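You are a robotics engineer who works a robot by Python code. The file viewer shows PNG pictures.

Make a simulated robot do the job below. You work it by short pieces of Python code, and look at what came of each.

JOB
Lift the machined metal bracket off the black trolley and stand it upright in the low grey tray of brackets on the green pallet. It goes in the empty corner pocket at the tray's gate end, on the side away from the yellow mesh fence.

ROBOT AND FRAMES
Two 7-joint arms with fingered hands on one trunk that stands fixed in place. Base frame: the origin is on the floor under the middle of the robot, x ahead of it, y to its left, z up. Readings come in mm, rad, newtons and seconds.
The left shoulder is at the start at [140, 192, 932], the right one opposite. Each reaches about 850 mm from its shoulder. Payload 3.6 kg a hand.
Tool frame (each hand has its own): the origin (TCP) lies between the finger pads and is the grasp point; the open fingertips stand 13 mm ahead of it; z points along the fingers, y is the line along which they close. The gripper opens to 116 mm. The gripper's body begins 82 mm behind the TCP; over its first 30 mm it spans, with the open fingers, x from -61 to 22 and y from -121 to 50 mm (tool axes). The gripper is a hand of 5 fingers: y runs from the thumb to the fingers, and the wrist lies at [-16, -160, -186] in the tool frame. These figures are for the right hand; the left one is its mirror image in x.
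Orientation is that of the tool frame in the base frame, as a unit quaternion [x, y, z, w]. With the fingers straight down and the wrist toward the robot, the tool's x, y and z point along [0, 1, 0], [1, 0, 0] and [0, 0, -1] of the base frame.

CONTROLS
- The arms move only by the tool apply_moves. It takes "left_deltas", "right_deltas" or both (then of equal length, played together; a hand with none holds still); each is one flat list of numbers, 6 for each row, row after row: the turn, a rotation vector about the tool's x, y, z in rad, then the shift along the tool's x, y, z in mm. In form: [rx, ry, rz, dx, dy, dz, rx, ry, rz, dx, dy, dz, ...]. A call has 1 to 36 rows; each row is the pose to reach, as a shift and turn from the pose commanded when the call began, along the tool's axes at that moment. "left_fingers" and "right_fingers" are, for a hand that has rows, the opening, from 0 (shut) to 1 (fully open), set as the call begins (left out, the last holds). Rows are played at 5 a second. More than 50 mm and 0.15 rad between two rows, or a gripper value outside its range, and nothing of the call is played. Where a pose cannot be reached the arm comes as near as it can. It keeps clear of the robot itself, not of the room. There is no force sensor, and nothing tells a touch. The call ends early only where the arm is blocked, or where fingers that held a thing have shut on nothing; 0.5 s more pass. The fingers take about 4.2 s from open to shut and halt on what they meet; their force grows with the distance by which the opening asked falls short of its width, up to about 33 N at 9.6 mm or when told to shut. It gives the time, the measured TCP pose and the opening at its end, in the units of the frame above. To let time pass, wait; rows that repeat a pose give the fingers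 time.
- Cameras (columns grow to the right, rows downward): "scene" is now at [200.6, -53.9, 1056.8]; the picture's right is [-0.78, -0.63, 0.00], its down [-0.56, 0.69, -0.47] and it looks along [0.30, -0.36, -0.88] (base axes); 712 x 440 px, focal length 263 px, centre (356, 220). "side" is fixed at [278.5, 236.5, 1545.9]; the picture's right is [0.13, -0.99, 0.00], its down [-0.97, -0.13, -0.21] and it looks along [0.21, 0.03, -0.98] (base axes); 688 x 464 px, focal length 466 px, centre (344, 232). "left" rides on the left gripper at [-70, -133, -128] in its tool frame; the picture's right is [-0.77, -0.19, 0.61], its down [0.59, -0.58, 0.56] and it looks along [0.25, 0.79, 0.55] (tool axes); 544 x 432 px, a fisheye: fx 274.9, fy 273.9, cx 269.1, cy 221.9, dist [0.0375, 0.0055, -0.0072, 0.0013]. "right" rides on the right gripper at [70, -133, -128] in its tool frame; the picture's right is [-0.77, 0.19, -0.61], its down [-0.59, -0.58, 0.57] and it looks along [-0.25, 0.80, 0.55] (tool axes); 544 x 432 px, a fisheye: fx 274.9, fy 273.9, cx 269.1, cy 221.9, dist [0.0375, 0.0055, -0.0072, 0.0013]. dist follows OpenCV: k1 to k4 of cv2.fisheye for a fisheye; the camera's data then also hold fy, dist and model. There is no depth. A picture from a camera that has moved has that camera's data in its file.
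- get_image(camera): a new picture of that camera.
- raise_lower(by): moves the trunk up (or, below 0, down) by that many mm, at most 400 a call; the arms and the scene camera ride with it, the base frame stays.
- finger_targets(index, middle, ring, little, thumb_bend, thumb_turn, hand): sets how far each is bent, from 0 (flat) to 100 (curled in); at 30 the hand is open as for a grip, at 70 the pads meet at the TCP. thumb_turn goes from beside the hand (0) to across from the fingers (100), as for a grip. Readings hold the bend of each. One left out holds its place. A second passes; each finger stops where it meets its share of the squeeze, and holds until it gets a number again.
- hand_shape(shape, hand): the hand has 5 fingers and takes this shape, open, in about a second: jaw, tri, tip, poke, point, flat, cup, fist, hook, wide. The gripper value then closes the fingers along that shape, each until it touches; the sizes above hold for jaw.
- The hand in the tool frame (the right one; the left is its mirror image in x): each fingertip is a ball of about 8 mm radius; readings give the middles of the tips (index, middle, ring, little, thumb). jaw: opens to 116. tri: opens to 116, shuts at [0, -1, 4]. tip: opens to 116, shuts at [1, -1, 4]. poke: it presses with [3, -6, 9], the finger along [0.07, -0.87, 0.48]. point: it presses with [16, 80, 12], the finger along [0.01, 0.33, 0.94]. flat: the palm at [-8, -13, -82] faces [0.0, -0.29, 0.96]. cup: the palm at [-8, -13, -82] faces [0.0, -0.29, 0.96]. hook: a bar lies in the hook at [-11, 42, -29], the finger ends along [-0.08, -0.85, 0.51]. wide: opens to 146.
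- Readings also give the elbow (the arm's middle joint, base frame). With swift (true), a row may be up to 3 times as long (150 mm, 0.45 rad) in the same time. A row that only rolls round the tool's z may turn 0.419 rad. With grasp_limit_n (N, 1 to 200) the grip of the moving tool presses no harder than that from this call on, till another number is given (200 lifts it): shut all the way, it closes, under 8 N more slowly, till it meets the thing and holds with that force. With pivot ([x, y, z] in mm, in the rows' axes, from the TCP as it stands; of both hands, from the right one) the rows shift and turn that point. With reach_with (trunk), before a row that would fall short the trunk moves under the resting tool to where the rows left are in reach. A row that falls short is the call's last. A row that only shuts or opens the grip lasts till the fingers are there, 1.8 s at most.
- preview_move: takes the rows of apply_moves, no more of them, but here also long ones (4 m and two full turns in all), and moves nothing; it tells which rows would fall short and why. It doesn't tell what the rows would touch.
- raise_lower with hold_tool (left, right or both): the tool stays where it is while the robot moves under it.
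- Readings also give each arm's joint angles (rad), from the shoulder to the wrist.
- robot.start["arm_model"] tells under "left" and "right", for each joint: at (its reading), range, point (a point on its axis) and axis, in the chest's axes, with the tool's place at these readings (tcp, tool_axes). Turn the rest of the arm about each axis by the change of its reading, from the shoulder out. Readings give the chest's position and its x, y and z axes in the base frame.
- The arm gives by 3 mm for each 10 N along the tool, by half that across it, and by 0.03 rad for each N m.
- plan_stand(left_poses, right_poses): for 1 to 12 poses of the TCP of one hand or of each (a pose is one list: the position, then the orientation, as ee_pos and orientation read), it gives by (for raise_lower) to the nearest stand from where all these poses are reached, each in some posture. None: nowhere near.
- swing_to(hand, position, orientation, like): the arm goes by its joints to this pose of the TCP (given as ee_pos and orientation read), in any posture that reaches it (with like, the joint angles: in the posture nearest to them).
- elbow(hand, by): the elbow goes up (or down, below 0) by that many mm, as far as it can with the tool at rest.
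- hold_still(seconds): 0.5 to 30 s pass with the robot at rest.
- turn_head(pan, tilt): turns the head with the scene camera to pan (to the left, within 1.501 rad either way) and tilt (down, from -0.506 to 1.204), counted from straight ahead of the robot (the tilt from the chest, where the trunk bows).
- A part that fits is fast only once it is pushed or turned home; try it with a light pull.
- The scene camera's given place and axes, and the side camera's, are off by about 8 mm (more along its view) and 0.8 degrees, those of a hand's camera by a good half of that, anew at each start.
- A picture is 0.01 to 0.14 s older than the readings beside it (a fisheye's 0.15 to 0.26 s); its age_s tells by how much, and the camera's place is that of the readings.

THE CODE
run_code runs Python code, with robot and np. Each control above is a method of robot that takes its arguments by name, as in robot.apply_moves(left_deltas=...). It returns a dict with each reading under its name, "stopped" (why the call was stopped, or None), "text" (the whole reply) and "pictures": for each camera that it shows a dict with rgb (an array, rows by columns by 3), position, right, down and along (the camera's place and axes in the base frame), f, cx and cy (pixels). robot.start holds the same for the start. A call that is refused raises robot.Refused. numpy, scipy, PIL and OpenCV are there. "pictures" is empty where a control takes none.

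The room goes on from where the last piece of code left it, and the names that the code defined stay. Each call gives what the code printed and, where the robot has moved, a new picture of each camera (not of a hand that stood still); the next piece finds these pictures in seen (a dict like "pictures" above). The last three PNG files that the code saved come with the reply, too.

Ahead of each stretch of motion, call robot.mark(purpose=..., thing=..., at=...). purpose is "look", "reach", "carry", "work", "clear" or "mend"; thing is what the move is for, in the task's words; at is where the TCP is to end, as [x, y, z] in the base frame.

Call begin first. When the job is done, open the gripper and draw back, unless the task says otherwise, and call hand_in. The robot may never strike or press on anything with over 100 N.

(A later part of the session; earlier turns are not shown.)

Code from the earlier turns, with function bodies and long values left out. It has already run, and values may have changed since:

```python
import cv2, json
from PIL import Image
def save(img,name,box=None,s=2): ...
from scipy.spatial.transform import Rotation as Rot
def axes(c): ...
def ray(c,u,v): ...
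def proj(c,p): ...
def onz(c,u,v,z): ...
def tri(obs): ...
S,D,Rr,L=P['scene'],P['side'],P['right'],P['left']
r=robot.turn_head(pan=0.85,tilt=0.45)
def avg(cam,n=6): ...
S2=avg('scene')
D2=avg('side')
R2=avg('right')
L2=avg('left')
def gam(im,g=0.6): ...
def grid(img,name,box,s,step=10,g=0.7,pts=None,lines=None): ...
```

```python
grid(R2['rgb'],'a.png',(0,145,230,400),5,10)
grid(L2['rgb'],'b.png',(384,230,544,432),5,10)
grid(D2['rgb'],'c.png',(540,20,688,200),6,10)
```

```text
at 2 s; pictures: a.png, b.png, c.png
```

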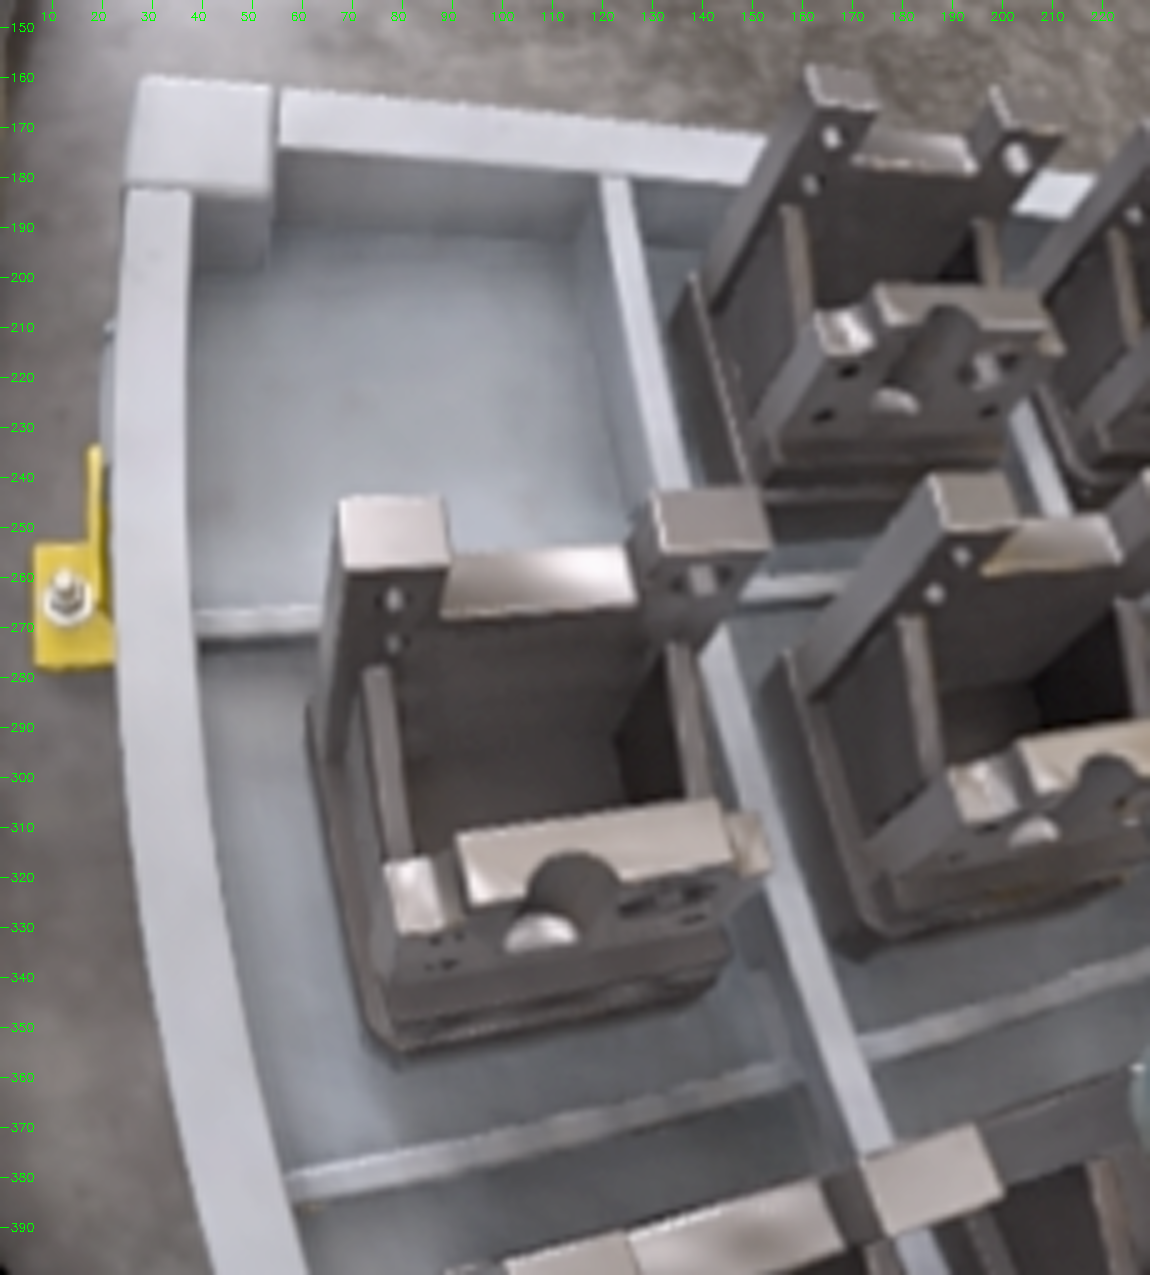

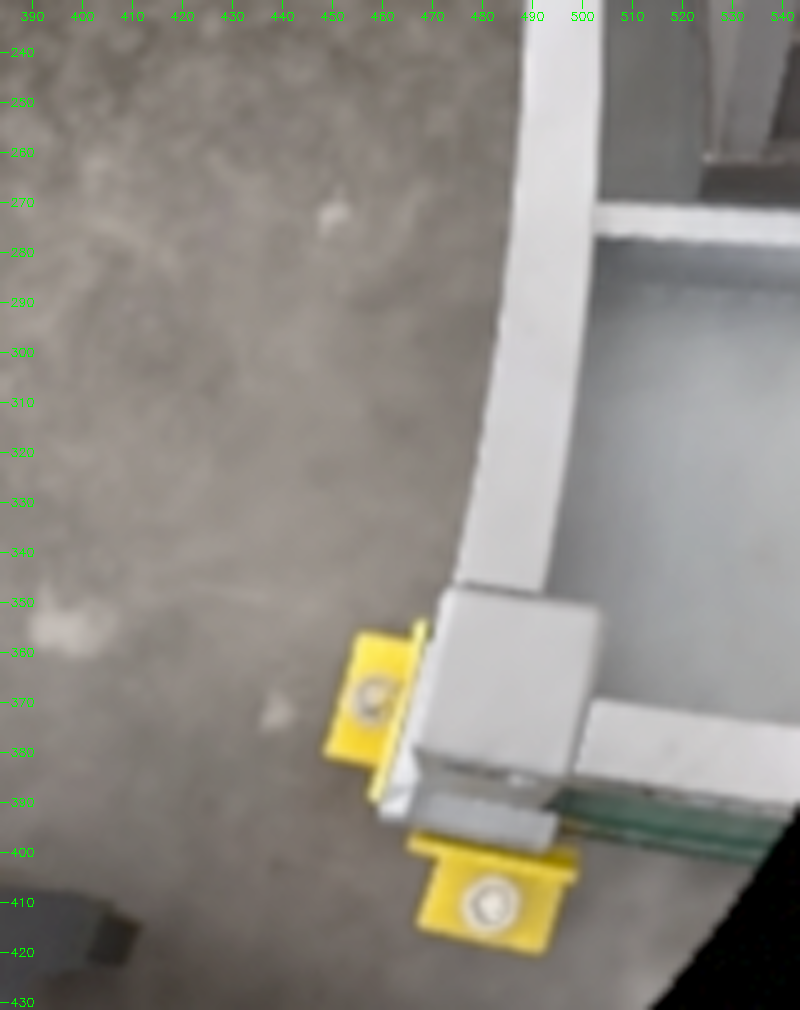

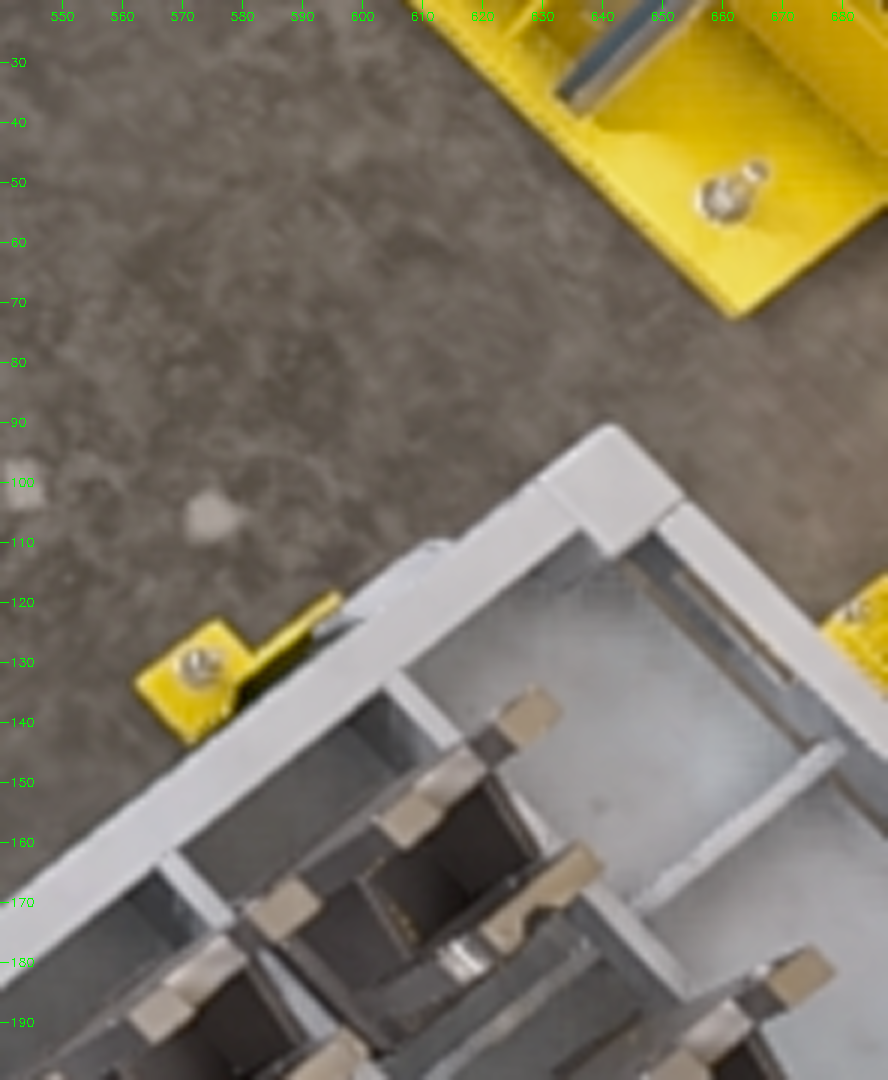

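```python
from scipy.optimize import least_squares
def Z(box,s): return lambda x,y:(box[0]+(x+.5)/s-.5,box[1]+(y+.5)/s-.5)
d1=Z((430,190),6);s1=Z((245,180),7);r1=Z((0,145),5);l1=Z((384,230),5);d2=Z((150,160),5);s2=Z((160,180),4);d3=Z((55,105),10);s3=Z((250,190),12);d4=Z((540,20),6)
V={'S':(S,'scene'),'S2':(S2,'scene'),'D':(D2,'side'),'R':(R2,'right'),'L':(L2,'left')}
OB={
'post_in':dict(D=d1(167,411),S=s1(209,761),R=r1(272,192),L=l1(600,607)),
'post_a':dict(D=d1(77,482),S=s1(202,891),R=r1(125,185),L=l1(567,778)),
'post_out':dict(S=s1(77,896),R=r1(142,76),L=l1(414,746)),
'post_b':dict(S=s1(87,768),R=r1(274,85),L=l1(446,586)),
'div_rim':dict(D=d1(346,222),S=s1(175,492),R=r1(600,175),L=l1(594,236)),
'n1e1':dict(D=d1(561,708),S=s1(628,596),R=r1(393,533)),
'n1e2':dict(D=d1(698,595),S=s1(618,413),R=r1(709,522)),
'n1b1':dict(D=d1(645,813),S=s1(779,587),R=r1(458,836)),
'n1b2':dict(D=d1(755,724),S=s1(765,422),R=r1(715,798)),
'n2e1':dict(D=d1(580,195),S=s1(232,282),R=r1(842,87)),
'n2e2':dict(D=d1(706,85),S=s1(232,130),R=r1(1027,111)),
'n3e1':dict(D=d1(829,482),S=s1(603,248),R=r1(972,501)),
'n2b1':dict(D=d1(662,298),S=s1(386,282),R=r1(874,286)),
'y1':dict(S=s1(288,1100),R=r1(35,546),L=l1(418,924)),
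'y2':dict(S=s1(414,1088),R=r1(35,667),L=l1(543,953),D=(418.9,297.4)),
'stain':dict(S=s1(90,492),L=l1(333,215)),
'farpost':dict(D=d4(610,423),S=(270.8,113.3),L=(477.5,79.5)),
't1':dict(D=d2(134,975),S2=s2(80,626)),
't2':dict(D=d2(229,900),S2=s2(172,628)),
't3':dict(D=d2(163,814),S2=s2(214,558)),
't4':dict(D=d2(72,888),S2=s2(132,556)),
't5':dict(D=d2(1094,121),S2=s2(1108,605)),
't6':dict(D=d2(1174,60),S2=s2(1196,609)),
'e_far':dict(S2=(304.6,206.2),D=(101.7,123.2)),
'e_nearc':dict(S2=(283.6,218.5),D=(109.3,173.6)),
'base_t':dict(S2=(288.7,256.3),D=(141,193.6)),
'base_b':dict(S2=(289.9,266.3),D=(147.7,198)),
'base_ft':dict(S2=(313.8,240.8),D=(137,141.5)),
'pB':dict(S2=(269.6,218.6),D=(67.5,175.2)),
}
CN=['scene','side','right','left']
def corr(c,e):
    c=dict(c);A=axes(c)
    u,_,vt=np.linalg.svd(A);A=u@vt
    c['position']=np.array(c['position'])+A@e[:3];A=A@Rot.from_rotvec(e[3:]).as_matrix()
    c['right'],c['down'],c['along']=A.T;return c
EQ=[['post_in','post_a','post_out','post_b','farpost'],['n1e1','n1e2','n2e1','n2e2','n3e1'],['t1','t2','t3','t4','t5','t6'],['e_far','e_nearc'],['base_t','base_ft']]
ZF={'y1':(6,4),'y2':(6,4)}
KN={}
def BA(skip=()):
    names=[n for n in OB if n not in skip]
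    X0=np.array([KN[n] if n in KN else tri([(V[k][0],*uv) for k,uv in OB[n].items()])[0] for n in names])
    def res(x,show=False):
        E={n:x[6*i:6*i+6]*np.array([1,1,1,1e-3,1e-3,1e-3]) for i,n in enumerate(CN)};X=dict(zip(names,x[24:].reshape(-1,3)))
        C={k:corr(c,E[n]) for k,(c,n) in V.items()};o=[]
        for n in names:
            rr={k:proj(C[k],X[n])[0]-uv for k,uv in OB[n].items()}
            for v in rr.values(): o+=list(v/0.5)
            if show: print(n,X[n].round(1),{k:v.round(1).tolist() for k,v in rr.items()})
        for n in CN:
            k=1 if n in('scene','side') else .55
            o+=list(E[n]/(k*np.array([5,5,8,.009,.009,.009])))
        for g in EQ:
            z=np.array([X[n][2] for n in g if n in X]);o+=list((z-z.mean())/1.)
        for n,(z,s) in ZF.items():
            if n in X:o.append((X[n][2]-z)/s)
        for n,p in KN.items():
            if n in X:o+=list((X[n]-p)/1.5)
        return (E,X,C) if show else np.array(o)
    sol=least_squares(res,np.r_[np.zeros(24),X0.ravel()],loss='soft_l1',f_scale=2)
    E,X,C=res(sol.x,True)
    for n in CN: print(n,E[n][:3].round(1),np.degrees(E[n][3:]).round(2))
    return E,X,C
E,X,C=BA()
```

```text
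post_in [502.5 -41.6 301.3] {'D': [0.3, -0.1], 'S': [-0.5, -0.2], 'R': [0.0, 0.0], 'L': [0.1, 0.3]}
post_a [465.8  -5.9 301.4] {'D': [0.9, -0.1], 'S': [-0.1, -0.6], 'R': [-0.5, 0.1], 'L': [-0.4, 0.1]}
post_out [501.3  27.3 301.8] {'S': [0.3, -0.1], 'R': [-0.3, 0.2], 'L': [-0.2, -0.3]}
post_b [537.3  -6.5 301.6] {'S': [-0.4, 0.6], 'R': [0.4, 0.1], 'L': [0.2, 0.1]}
div_rim [ 600.3 -113.9  302.6] {'D': [-0.2, -0.5], 'S': [0.1, -0.0], 'R': [-0.2, 0.0], 'L': [0.3, -0.1]}
n1e1 [ 382.9 -183.9  406.6] {'D': [-0.0, 0.1], 'S': [0.3, -0.2], 'R': [-0.0, -0.2]}
n1e2 [ 434.9 -236.5  406.7] {'D': [-0.1, 0.2], 'S': [0.1, 0.0], 'R': [0.1, -0.2]}
n1b1 [ 348.  -230.4  376.7] {'D': [-0.3, -0.2], 'S': [0.5, -0.4], 'R': [-0.1, -0.0]}
n1b2 [ 390.1 -273.5  380.1] {'D': [0.2, -0.4], 'S': [0.5, 2.4], 'R': [0.2, -0.2]}
n2e1 [ 595.8 -181.   407.3] {'D': [-0.0, -0.0], 'S': [-0.2, -0.0], 'R': [-0.0, 0.2]}
n2e2 [ 649.7 -230.9  407.1] {'D': [-0.2, 0.1], 'S': [-0.2, 0.1], 'R': [0.2, 0.1]}
n3e1 [ 488.4 -287.3  407.1] {'D': [-0.1, -0.1], 'S': [0.0, 0.1], 'R': [0.1, 0.1]}
n2b1 [ 563.  -228.2  378.1] {'D': [-0.1, 0.1], 'S': [-0.2, -0.2], 'R': [-0.0, 0.0]}
y1 [452.6  56.9   5. ] {'S': [0.3, 0.2], 'R': [0.1, -0.2], 'L': [0.0, -0.1]}
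y2 [407.3  11.7   7.2] {'S': [-0.4, -0.0], 'R': [0.2, -0.0], 'L': [0.4, -0.3], 'D': [-0.8, 0.5]}
stain [ 806.4 -106.5   -4. ] {'S': [-0.1, -0.4], 'L': [0.0, 0.3]}
farpost [1060.  -532.4  301.4] {'D': [0.4, 0.3], 'S': [-0.4, 0.2], 'L': [-0.2, 0.0]}
t1 [201.6 508.3 744.9] {'D': [0.1, 0.2], 'S2': [0.1, -0.3]}
t2 [230.3 481.4 744.9] {'D': [0.2, -0.2], 'S2': [-0.3, -0.2]}
t3 [255.  509.3 745.4] {'D': [-0.1, -0.0], 'S2': [0.1, 0.1]}
t4 [227.1 534.9 745.6] {'D': [-0.2, -0.0], 'S2': [0.1, 0.3]}
t5 [537.2 225.4 745.3] {'D': [0.0, -0.1], 'S2': [-0.1, 0.1]}
t6 [563.7 199.4 745.3] {'D': [0.1, -0.1], 'S2': [-0.1, 0.0]}
e_far [556.9 673.9 833.2] {'S2': [0.5, 0.0], 'D': [-0.2, 0.2]}
e_nearc [474.  641.4 833.1] {'S2': [-0.3, -0.0], 'D': [0.1, -0.2]}
base_t [473.9 639.5 720.1] {'S2': [0.2, 0.3], 'D': [-0.1, -0.0]}
base_b [474.2 640.6 687.8] {'S2': [0.3, -0.0], 'D': [-0.1, 0.2]}
base_ft [573.  668.9 719.6] {'S2': [0.3, -0.4], 'D': [-0.0, 0.2]}
pB [470.9 727.5 803.1] {'S2': [-0.5, 0.1], 'D': [0.1, -0.3]}
scene [ 1.4  1.2 -6.7] [ 0.23 -0.42  0.19]
side [ 3.4 -1.   0.2] [-0.31 -0.19  0.33]
right [ 1.2 -0.6  4. ] [-0.08  0.11 -0.11]
left [ 1.2  2.  -1.2] [-0.23  0.19 -0.24]
at 2 s; pictures: none, as the robot has not moved
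```

```python
np.set_printoptions(suppress=True,precision=1,linewidth=160)
cD=C['D'];cS=C['S'];cR=C['R'];cS2=C['S2']
a=onz(cD,*d3(547,688),833);b=onz(cD,*d3(518,115),833)
ux=(b-a)/np.linalg.norm(b-a);uy=np.array([-ux[1],ux[0],0]);print(a,b,np.degrees(np.arctan2(ux[1],ux[0])))
loc=lambda p:np.array([(p-a)@ux,(p-a)@uy,p[2]-688])
for n,xy,z in [('e1',(437,703),833),('e1',(432,533),833),('e1',(540,522),833),('e2',(422,262),833),('e2',(526,252),833),('e2',(418,122),833),
 ('B',(128,706),803.5),('B',(226,694),803.5),('B',(213,347),803.5),('B',(118,360),803.5),('groove',(168,480),803.5),('groove',(124,420),803.5),('groove',(128,545),803.5),
 ('base',(865,890),720),('base',(825,370),720),('base',(352,957),720),('bot',(932,935),688),('bot',(902,440),688),('bot',(440,1003),688)]:
    print(n,loc(onz(cD,*d3(*xy),z)))
def onplane(c,u,v,p0,n):
    o,d=ray(c,u,v);return o+d*((p0-o)@n)/(d@n)
print('saddle',loc(onplane(cD,*d3(592,310),a,uy)),loc(onplane(cD,*d3(612,572),a,uy)))
print('hole',loc(onplane(cD,*d3(590,640),a,uy)))
print('Bshoulder',loc(onplane(cD,*d3(279,806),a,ux)),loc(onplane(cD,*d3(185,817),a,ux)),loc(onplane(cD,*d3(290,910),a,ux)))
print('S2 base left',loc(onz(cS2,*s3(205,690),720)),loc(onz(cS2,*s3(222,800),688)))
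# tray frame
tu=X['farpost']-X['post_out'];tu[2]=0;tu/=np.linalg.norm(tu);tv=np.array([tu[1],-tu[0],0]);print('tray',tu*100,tv*100,np.degrees(np.arctan2(tu[1],tu[0])))
tl=lambda p:np.array([(p-X['post_out'])@tu,(p-X['post_out'])@tv,p[2]])
for n in ['post_in','div_rim','n1e1','n1e2','n1b1','n2e1','n2e2','n2b1','n3e1','farpost']:print(n,tl(X[n]))
print('rim inner',tl(onz(cS,*s1(212,822),301)),tl(onz(cS,*s1(560,786),301)),tl(onz(cR,*r1(190,400),301)))
for z in (280,290,300):print('lowdiv',tl(onz(cS,*s1(540,476),z)),tl(onz(cD,*d1(555,497),z)),tl(onz(cR,*r1(250,620),z)))
print('floor',tl(onplane(cR,*r1(420,232),X['div_rim'],tv)),tl(onplane(cR,*r1(270,265),X['post_in'],tv)))
print('n1 base',[tl(onz(cR,*r1(*q),294)) for q in [(308,705),(368,1020),(400,1050),(700,992),(728,960)]])
```

```text
[474.2 641.7 833. ] [570.7 669.1 833. ] 15.848138636550496
e1 [  0.1  17.6 145. ]
e1 [ 29.2  17.2 145. ]
e1 [ 28.5  -0.2 145. ]
e2 [ 76.7  16.8 145. ]
e2 [ 75.9  -0.2 145. ]
e2 [101.6  16.4 145. ]
B [ 19.8  83.7 115.5]
B [ 19.4  67.4 115.5]
B [ 82.   67.5 115.5]
B [ 82.1  83.6 115.5]
groove [ 59.1  75.8 115.5]
groove [ 71.   82.9 115.5]
groove [ 48.4  82.9 115.5]
base [-0.8 -2.4 32. ]
base [102.6  -1.2  32. ]
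base [ 0.6 91.9 32. ]
bot [-0.2 -1.5  0. ]
bot [101.3  -2.1   0. ]
bot [ 0.5 92.4  0. ]
saddle [ 75.5   0.  122.5] [ 29.1  -0.  120.4]
hole [ 13.8  -0.  129.5]
Bshoulder [ -0.   61.5 111.5] [  0.   76.5 112.6] [ 0.  86.7 62.2]
S2 base left [-0.1 88.3 32. ] [ 0.2 89.9  0. ]
tray [ 70.7 -70.8   0. ] [-70.8 -70.7   0. ] -45.04831619639549
post_in [ 49.7  47.8 301.3]
div_rim [169.9  29.7 302.6]
n1e1 [ 65.8 233.  406.6]
n1e2 [139.8 233.4 406.7]
n1b1 [ 74.1 290.5 376.7]
n2e1 [214.2  80.3 407.3]
n2e2 [287.7  77.4 407.1]
n2b1 [224.4 136.9 378.1]
n3e1 [213.6 231.4 407.1]
farpost [790.8   0.  301.4]
rim inner [ 23.8  51.5 301. ] [ 23.6 193.1 301. ] [ 23.9 129.3 301. ]
lowdiv [170.  188.2 280. ] [168.4 185.5 280. ] [ 39.8 190.3 280. ]
lowdiv [165.8 189.3 290. ] [164.7 184.2 290. ] [ 39.3 195.2 290. ]
lowdiv [161.6 190.3 300. ] [161.  182.8 300. ] [ 38.8 200.  300. ]
floor [108.8  29.7 264.2] [ 52.2  47.8 263.5]
n1 base [array([ 53.1, 223.5, 294. ]), array([ 53.9, 310.6, 294. ]), array([ 60.3, 319.5, 294. ]), array([145.1, 320.2, 294. ]), array([156., 313., 294.])]
at 2 s; pictures: none, as the robot has not moved
```

```python
def Rdown(yaw):
    t=np.radians(yaw);y=np.array([np.cos(t),np.sin(t),0]);z=np.array([0,0,-1.]);return np.c_[np.cross(y,z),y,z]
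def pose(p,yaw): return list(map(float,p))+Rot.from_matrix(Rdown(yaw)).as_quat().tolist()
G=a+ux*53+uy*42;G[2]=688+88;print('grasp',G)
PC=X['post_out']+tu*99+tv*116;PC[2]=263+88;print('place',PC)
print('groove floor',tl(onplane(cR,*r1(540,948),X['post_out']+tv*307,tv)))
print('post',onz(cD,*d2(1241,141),745),onz(cD,*d2(1159,203),745))
print(robot.plan_stand(left_poses=[pose(G,105.8),pose(G+[0,0,110],105.8)])['text'])
for yw in (45,-45,-135): print(yw,robot.plan_stand(left_poses=[pose(PC,yw),pose(PC+[0,0,180],yw)])['text'])
```

```text
grasp [513.7 696.6 776. ]
place [ 489.1 -124.7  351. ]
groove floor [ 96.6 307.  328.6]
post [536.4 172.4 745. ] [509.8 199.  745. ]
by: 0.0
45 by: None
-45 by: -100.0
-135 by: -100.0
at 2 s; pictures: scene, side
```

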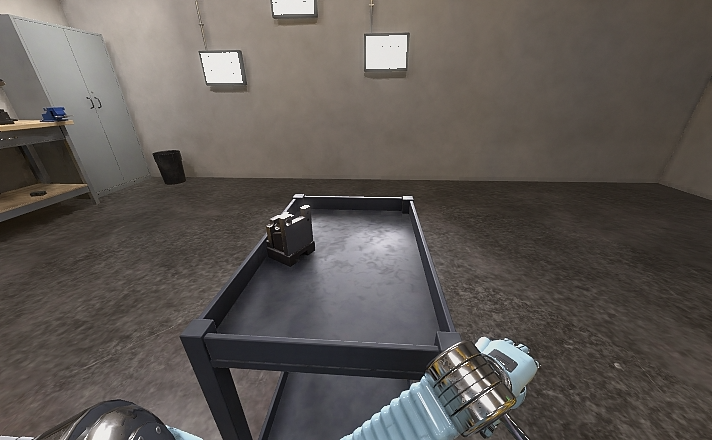

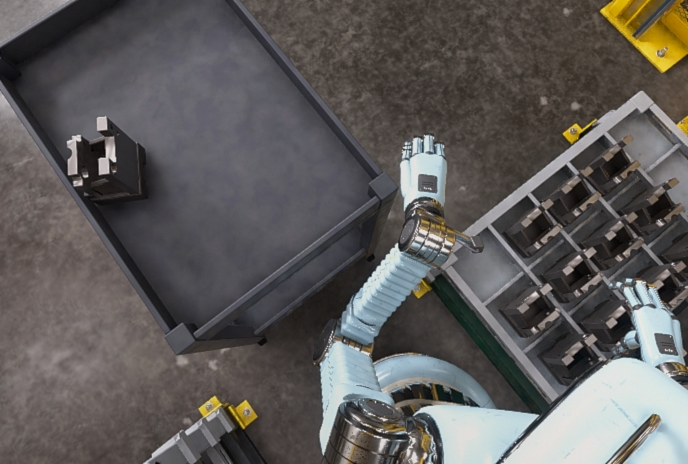

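```python
AM=robot.start['arm_model']['left']
def FK(q,st):
    pts=np.array(AM['point'],float);ax=np.array(AM['axis'],float);ax/=np.linalg.norm(ax,axis=1)[:,None]
    R=np.eye(3);t=np.zeros(3);out=[]
    for i in range(7):
        out.append(R@pts[i]+t)
        Ri=Rot.from_rotvec(ax[i]*(q[i]-AM['at'][i])).as_matrix()
        t=R@(pts[i]-Ri@pts[i])+t;R=R@Ri
    Rc=np.array(st['chest axes']).T;pc=np.array(st['chest position'])
    return Rc@(R@AM['tcp']+t)+pc,Rc@R@np.array(AM['tool_axes']).T,np.array(out)@Rc.T+pc
st=r
print(FK(st['left_joint angles'],st))
def rows(path,p0,R0):
    o=[]
    for p,R in path: o+=list(Rot.from_matrix(R0.T@R).as_rotvec())+list(R0.T@(np.array(p)-p0))
    return [float(x) for x in o]
def cur(st): return np.array(st['left_ee_pos']),Rot.from_quat(st['left_orientation']).as_matrix()
p0,R0=cur(st)
for yw in (-45,-135):
    print(robot.preview_move(left_deltas=rows([(PC+[0,0,200],Rdown(yw)),(PC+[0,0,50],Rdown(yw)),(PC-[0,0,5],Rdown(yw))],p0,R0))['text'])
print(robot.preview_move(left_deltas=rows([([590,110,850],Rdown(0)),([600,420,880],Rdown(55)),(G+[0,0,100],Rdown(105.8)),(G,Rdown(105.8))],p0,R0))['text'])
```

```text
(array([587.5, 112.4, 645.3]), array([[ 0.,  1., -0.],
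       [ 1., -0.,  0.],
       [ 0., -0., -1.]]), array([[127.7, 124.3, 931.8],
       [139.7, 191.2, 930.8],
       [162.1, 207.3, 841.4],
       [241.4, 235.4, 637.7],
       [316.3, 199.7, 687.3],
       [427.6, 128.4, 831.9],
       [468.4, 128.4, 795. ]]))
every row is in reach
left fingertips at the last pose, as now bent (base frame): [[528.0, -176.0, 342.0], [542.0, -163.0, 342.0], [555.0, -150.0, 347.0], [566.0, -139.0, 367.0], [441.0, -76.0, 343.0]]
left hand would fall short: row 2, 3 (row 2: the arm is stretched; short by 25.0 mm and 0.0 rad; the last pose is in reach with the trunk moved by -100.0 mm; with reach_with the robot looks for a place from which the rows are in reach)
left fingertips at the last pose, as now bent (base frame): [[435.0, -164.0, 342.0], [449.0, -177.0, 342.0], [461.0, -190.0, 347.0], [473.0, -201.0, 367.0], [536.0, -76.0, 343.0]]
every row is in reach
left fingertips at the last pose, as now bent (base frame): [[505.0, 763.0, 773.0], [487.0, 758.0, 773.0], [470.0, 753.0, 778.0], [454.0, 749.0, 798.0], [533.0, 633.0, 774.0]]
at 2 s; pictures: scene, side
```

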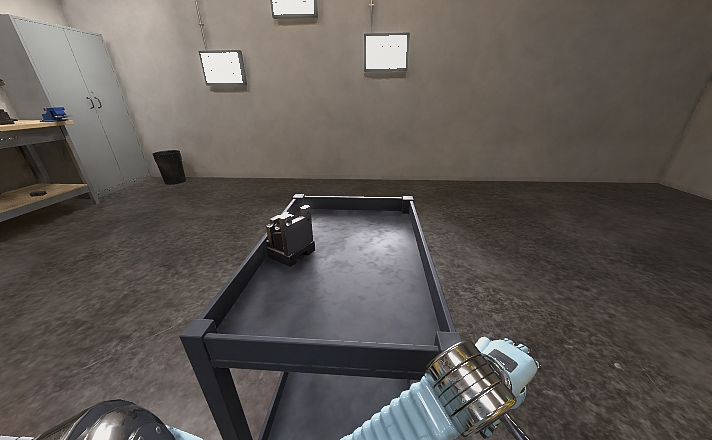

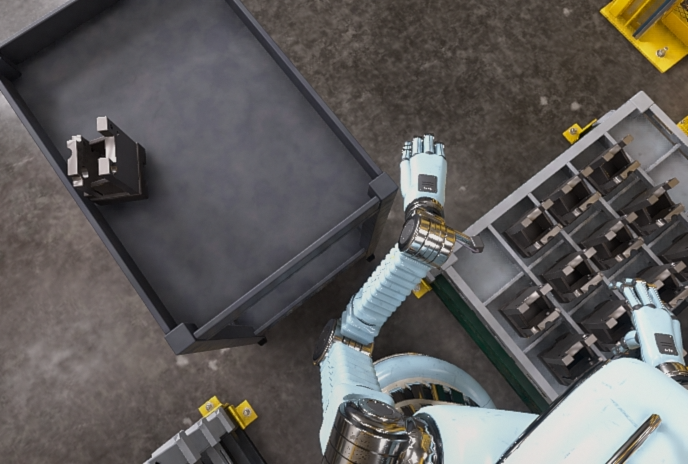

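```python
from scipy.interpolate import PchipInterpolator
lo,hi=np.array(AM['range']).T
def IK(p,R,q0,st):
    def f(q):
        pp,RR,_=FK(q,st);return np.r_[pp-p,300*Rot.from_matrix(R.T@RR).as_rotvec(),3*(q-q0)]
    s=least_squares(f,np.clip(q0,lo+.031,hi-.031),bounds=(lo+.03,hi-.03));return s.x,np.linalg.norm(s.fun[:6])
T0=X['t1'].copy();ta=np.array([536.4,172.4,745])-T0;ta[2]=0;TW=np.linalg.norm(ta);ta/=TW;tb=np.array([-ta[1],ta[0],0])
def dtrol(p):
    u=(p-T0)@ta;v=(p-T0)@tb
    return np.linalg.norm([max(-u,u-TW,0),max(-v,v-800,0),max(p[2]-745,0)])
def spline(W,step=42,dang=7.5,ease=3):
    W=np.array(W,float);d=np.maximum(np.linalg.norm(np.diff(W[:,:3],axis=0),axis=1)/step,np.abs(np.diff(W[:,3]))/dang)
    s=np.r_[0,np.cumsum(d)];F=PchipInterpolator(s,W)(np.linspace(0,s[-1],2000))
    d=np.maximum(np.linalg.norm(np.diff(F[:,:3],axis=0),axis=1)/step,np.abs(np.diff(F[:,3]))/dang);s=np.r_[0,np.cumsum(d)]
    n=int(np.ceil(s[-1]))
    while True:
        w=np.array([min(1,(i+1)/(ease+1),(n-i)/(ease+1)) for i in range(n)])
        if w.sum()>=s[-1]:break
        n+=1
    t=np.cumsum(w)/w.sum()*s[-1]
    return np.c_[[np.interp(t,s,F[:,k]) for k in range(4)]].T
def sim(Wp,st,q):
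    q=np.array(q)
    for w in Wp:
        q,e=IK(w[:3],Rdown(w[3]),q,st);J=FK(q,st)[2]
        dm=min(dtrol(J[3]+(J[5]-J[3])*t) for t in np.linspace(0,1,8))
        print(w.round(),'err %.1f'%e,'elbow',J[3].round(),'clr %.0f'%dm,np.round(q,2).tolist())
    return q
for dz in (0,170):
    s_=dict(st);s_['chest position']=np.array(st['chest position'])+[0,0,dz]
    W=[[588,112,646+dz,0]]+([[590,110,800,5]] if dz==0 else [])+[[610,400,870,55],[G[0],G[1],875,105.8]]
    print(dz);q=sim(spline(W)[1::2],s_,st['left_joint angles']);sim(np.array([[*G,105.8]]),s_,q)
```

```text
0
[588. 111. 677.   0.] err 0.0 elbow [266. 230. 646.] clr 129 [0.69, 0.22, -0.15, 2.29, -0.04, -1.76, 0.36]
[589. 110. 748.   2.] err 0.2 elbow [309. 137. 671.] clr 160 [0.9, -0.05, 0.05, 2.33, -0.25, -1.98, 0.04]
[593. 129. 821.  10.] err 0.7 elbow [340.  26. 748.] clr 219 [1.24, -0.37, 0.34, 2.3, -0.74, -1.98, -0.34]
[600. 206. 846.  24.] err 0.0 elbow [379.  50. 772.] clr 192 [1.37, -0.26, 0.49, 2.25, -0.86, -1.98, -0.34]
[606. 286. 860.  37.] err 0.0 elbow [408.  92. 786.] clr 152 [1.42, -0.1, 0.6, 2.17, -0.9, -1.95, -0.28]
[609. 368. 868.  50.] err 0.0 elbow [428. 136. 800.] clr 116 [1.45, 0.05, 0.69, 2.03, -0.94, -1.88, -0.18]
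[607. 449. 871.  63.] err 0.0 elbow [439. 181. 813.] clr 93 [1.47, 0.2, 0.77, 1.86, -1.0, -1.8, -0.04]
[588. 529. 873.  77.] err 0.0 elbow [443. 228. 829.] clr 89 [1.47, 0.36, 0.84, 1.68, -1.06, -1.73, 0.12]
[559. 605. 874.  90.] err 0.0 elbow [439. 277. 849.] clr 104 [1.48, 0.52, 0.9, 1.48, -1.12, -1.67, 0.28]
[528. 669. 875. 101.] err 0.0 elbow [427. 322. 873.] clr 128 [1.49, 0.69, 0.95, 1.25, -1.17, -1.63, 0.45]
[514. 697. 875. 106.] err 0.0 elbow [420. 342. 887.] clr 142 [1.5, 0.77, 0.96, 1.13, -1.19, -1.61, 0.54]
[514. 697. 776. 106.] err 0.0 elbow [406. 326. 819.] clr 74 [1.32, 0.64, 1.06, 1.22, -1.14, -1.51, 0.62]
170
[594. 140. 824.   6.] err 0.0 elbow [247. 238. 810.] clr 171 [0.63, 0.24, -0.12, 2.26, -0.08, -1.68, 0.4]
[603. 206. 841.  19.] err 0.0 elbow [262. 248. 818.] clr 159 [0.67, 0.27, -0.01, 2.24, -0.15, -1.77, 0.46]
[609. 283. 857.  33.] err 0.0 elbow [279. 263. 829.] clr 145 [0.72, 0.32, 0.12, 2.18, -0.23, -1.84, 0.52]
[610. 363. 868.  48.] err 0.0 elbow [295. 283. 844.] clr 136 [0.77, 0.39, 0.23, 2.07, -0.31, -1.87, 0.59]
[607. 445. 871.  63.] err 0.0 elbow [308. 304. 861.] clr 135 [0.81, 0.46, 0.34, 1.9, -0.38, -1.86, 0.68]
[589. 526. 873.  77.] err 0.0 elbow [315. 329. 879.] clr 142 [0.84, 0.55, 0.44, 1.72, -0.44, -1.84, 0.77]
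[559. 603. 874.  90.] err 0.0 elbow [319. 355. 901.] clr 158 [0.87, 0.65, 0.54, 1.52, -0.49, -1.81, 0.86]
[528. 669. 875. 101.] err 0.0 elbow [322. 380. 927.] clr 182 [0.9, 0.75, 0.61, 1.31, -0.52, -1.76, 0.95]
[514. 697. 875. 106.] err 0.0 elbow [323. 391. 941.] clr 196 [0.92, 0.81, 0.63, 1.19, -0.54, -1.72, 1.0]
[514. 697. 776. 106.] err 0.0 elbow [309. 375. 910.] clr 166 [0.84, 0.71, 0.64, 1.07, -0.54, -1.54, 1.16]
at 2 s; pictures: none, as the robot has not moved
```

```python
robot.mark(purpose="reach",thing="machined metal bracket",at=G.round().tolist())
st=robot.raise_lower(by=180)
print(st['text'],st['stopped'])
```

```text
time: 4.9
left_ee_pos: [588.6, 113.0, 824.5]
left_orientation: [0.707, 0.708, 0.0, 0.001]
left_gripper_width: 116.2
left_shape: jaw
left_bend: [30.0, 30.0, 30.0, 30.0, 30.0, 98.0]
left_fingertips: [[-9.8, 66.5, 4.6], [10.1, 66.6, 4.7], [28.5, 66.1, 0.5], [43.8, 66.2, -19.5], [-0.3, -67.0, 3.7]]
left_joint angles: [0.518, 0.115, -0.12, 1.998, -0.054, -1.52, 0.276]
left_elbow: [208.8, 210.2, 837.0]
right_ee_pos: [373.8, -325.3, 731.6]
right_orientation: [0.707, 0.707, -0.001, -0.001]
right_gripper_width: 116.0
right_shape: jaw
right_bend: [30.0, 30.0, 30.0, 30.0, 30.0, 98.0]
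right_fingertips: [[9.2, 65.5, 4.5], [-10.1, 66.1, 5.1], [-27.4, 65.8, -0.2], [-42.9, 65.7, -19.9], [-0.2, -67.8, 4.3]]
right_joint angles: [-0.449, 0.757, 0.126, 2.307, 0.452, -0.824, 0.393]
right_elbow: [-70.2, -405.2, 929.0]
trunk travel left (down, up): [-312.0, 450.0]
chest position: [44.3, -0.5, 1119.5]
chest axes: [[0.9889, 0.0, -0.1483], [0.0, 1.0, 0.0001], [0.1483, -0.0001, 0.9889]]
head pan, tilt: [0.848, 0.452] None
at 5 s; pictures: scene, right, left, side
```

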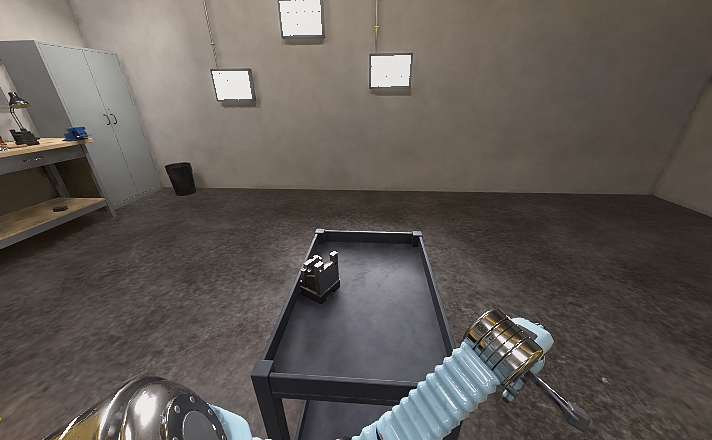

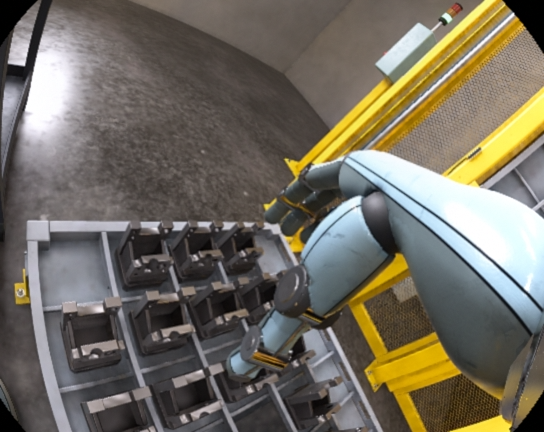

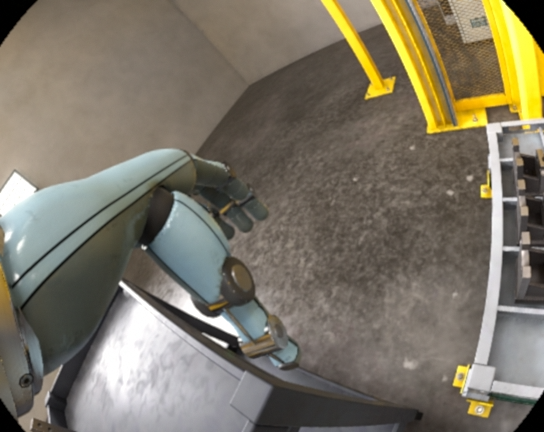

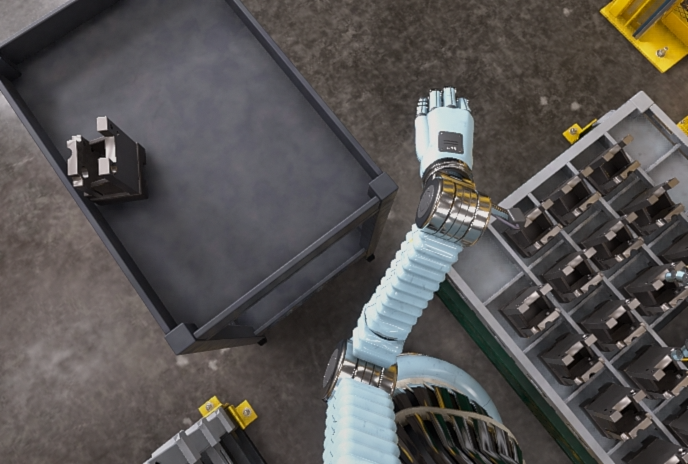

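```python
R3=avg('right',3);L3=avg('left',3);S3=avg('scene',3);D3=avg('side',3)
p0,R0=cur(st)
W=spline([[*p0,0],[575,400,868,54],[G[0],G[1],875,105.8]])
q=sim(W[1::2],st,st['left_joint angles']);sim(np.array([[*G,105.8]]),st,q)
path=[(w[:3],Rdown(w[3])) for w in W]
print(len(W),robot.preview_move(left_deltas=rows(path+[(G,Rdown(105.8)),(G-[0,0,8],Rdown(105.8))],p0,R0))['text'])
```

```text
[588. 141. 831.   5.] err 0.0 elbow [212. 212. 837.] clr 221 [0.52, 0.13, -0.08, 2.01, -0.1, -1.55, 0.31]
[587. 207. 844.  18.] err 0.0 elbow [217. 223. 840.] clr 213 [0.53, 0.15, 0.01, 2.03, -0.19, -1.63, 0.38]
[583. 283. 857.  32.] err 0.0 elbow [227. 238. 848.] clr 201 [0.56, 0.2, 0.11, 2.01, -0.28, -1.7, 0.46]
[578. 361. 866.  47.] err 0.0 elbow [240. 257. 860.] clr 189 [0.61, 0.26, 0.22, 1.92, -0.36, -1.73, 0.55]
[571. 441. 870.  61.] err 0.0 elbow [254. 280. 877.] clr 181 [0.66, 0.34, 0.32, 1.77, -0.44, -1.74, 0.65]
[558. 520. 872.  75.] err 0.0 elbow [269. 306. 899.] clr 181 [0.72, 0.44, 0.41, 1.58, -0.51, -1.72, 0.76]
[540. 599. 874.  89.] err 0.0 elbow [284. 335. 932.] clr 198 [0.79, 0.55, 0.48, 1.31, -0.57, -1.68, 0.9]
[522. 667. 875. 101.] err 0.0 elbow [300. 362. 978.] clr 236 [0.9, 0.69, 0.52, 0.97, -0.62, -1.59, 1.06]
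[514. 697. 875. 106.] err 0.0 elbow [ 308.  375. 1010.] clr 266 [0.99, 0.77, 0.52, 0.74, -0.65, -1.53, 1.15]
[514. 697. 776. 106.] err 0.1 elbow [ 310.  369. 1006.] clr 217 [0.99, 0.75, 0.5, 0.43, -0.68, -1.28, 1.38]
18 every row is in reach
left fingertips at the last pose, as now bent (base frame): [[504.0, 762.0, 766.0], [486.0, 757.0, 766.0], [469.0, 752.0, 771.0], [453.0, 748.0, 791.0], [532.0, 632.0, 767.0]]
at 5 s; pictures: scene, side
```

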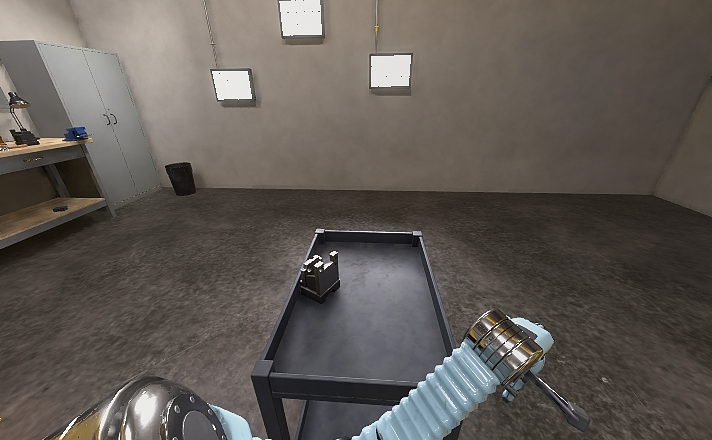

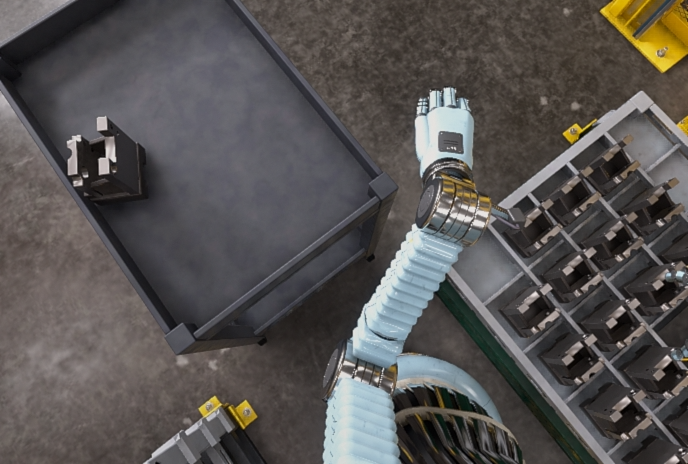

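```python
robot.mark(purpose="reach",thing="machined metal bracket",at=[round(G[0]),round(G[1]),875])
st=robot.apply_moves(left_deltas=rows(path,p0,R0),left_fingers=1.0)
print(st['text'],st['stopped'])
def box(u0,u1,v0,v1,z): return [(u0,v0,z),(u1,v0,z),(u1,v1,z),(u0,v1,z),(u0,v0,z)]
MODEL=[box(0,29,0,17,145),box(76,101,0,17,145),box(29,76,0,17,121),box(19.5,82,67.4,83.7,115.5),box(0,101.5,-2,92,32),[(0,92,0),(0,-2,0),(101.5,-2,0),(101.5,92,0)],[(0,0,145),(0,0,32)],[(101,0,145),(101,0,32)]]
def lines(c,o,R): return [proj(c,np.array(m)@R.T+o) for m in MODEL]
Bo=np.array([a[0],a[1],688.]);BR=np.c_[ux,uy,[0,0,1]]
L4=avg('left',4);S4=avg('scene',4);D4=avg('side',4)
grid(L4['rgb'],'a.png',(140,140,440,432),4,20,lines=lines(corr(L4,E['left']),Bo,BR))
c=corr(S4,E['scene']);p,R=cur(st);tips=np.array(st['left_fingertips'])@R.T+p
grid(S4['rgb'],'b.png',(260,170,400,320),7,10,lines=lines(c,Bo,BR),pts=proj(c,tips))
c=corr(D4,E['side'])
grid(D4['rgb'],'c.png',(0,70,200,230),6,10,lines=lines(c,Bo,BR),pts=proj(c,tips))
```

```text
time: 8.9
left_ee_pos: [514.1, 696.0, 876.6]
left_orientation: [-0.138, 0.99, 0.0, 0.0]
left_gripper_width: 116.2
left_shape: jaw
left_bend: [30.0, 30.0, 30.0, 30.0, 30.0, 98.0]
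left_fingertips: [[-9.8, 66.5, 4.6], [10.1, 66.6, 4.7], [28.5, 66.1, 0.5], [43.8, 66.2, -19.5], [-0.3, -67.0, 3.7]]
left_joint angles: [0.99, 0.764, 0.531, 0.75, -0.663, -1.529, 1.143]
left_elbow: [308.5, 372.9, 1008.7]
right_ee_pos: [373.5, -324.9, 732.9]
right_orientation: [0.707, 0.707, -0.001, 0.0]
right_gripper_width: 116.0
right_shape: jaw
right_bend: [30.0, 30.0, 30.0, 30.0, 30.0, 98.0]
right_fingertips: [[9.2, 65.5, 4.5], [-10.1, 66.1, 5.1], [-27.4, 65.8, -0.2], [-42.9, 65.7, -19.9], [-0.2, -67.8, 4.3]]
right_joint angles: [-0.45, 0.757, 0.129, 2.311, 0.452, -0.824, 0.394]
right_elbow: [-70.2, -405.2, 929.0]
left joints allow a turn about the tool's z of: [1.745, 0.0]
trunk travel left (down, up): [-312.0, 450.0]
chest position: [44.4, -0.2, 1119.0]
chest axes: [[0.9889, 0.0001, -0.1487], [-0.0001, 1.0, -0.0001], [0.1487, 0.0001, 0.9889]]
head pan, tilt: [0.848, 0.452] None
at 9 s; pictures: scene, left, side, a.png, b.png, c.png
```

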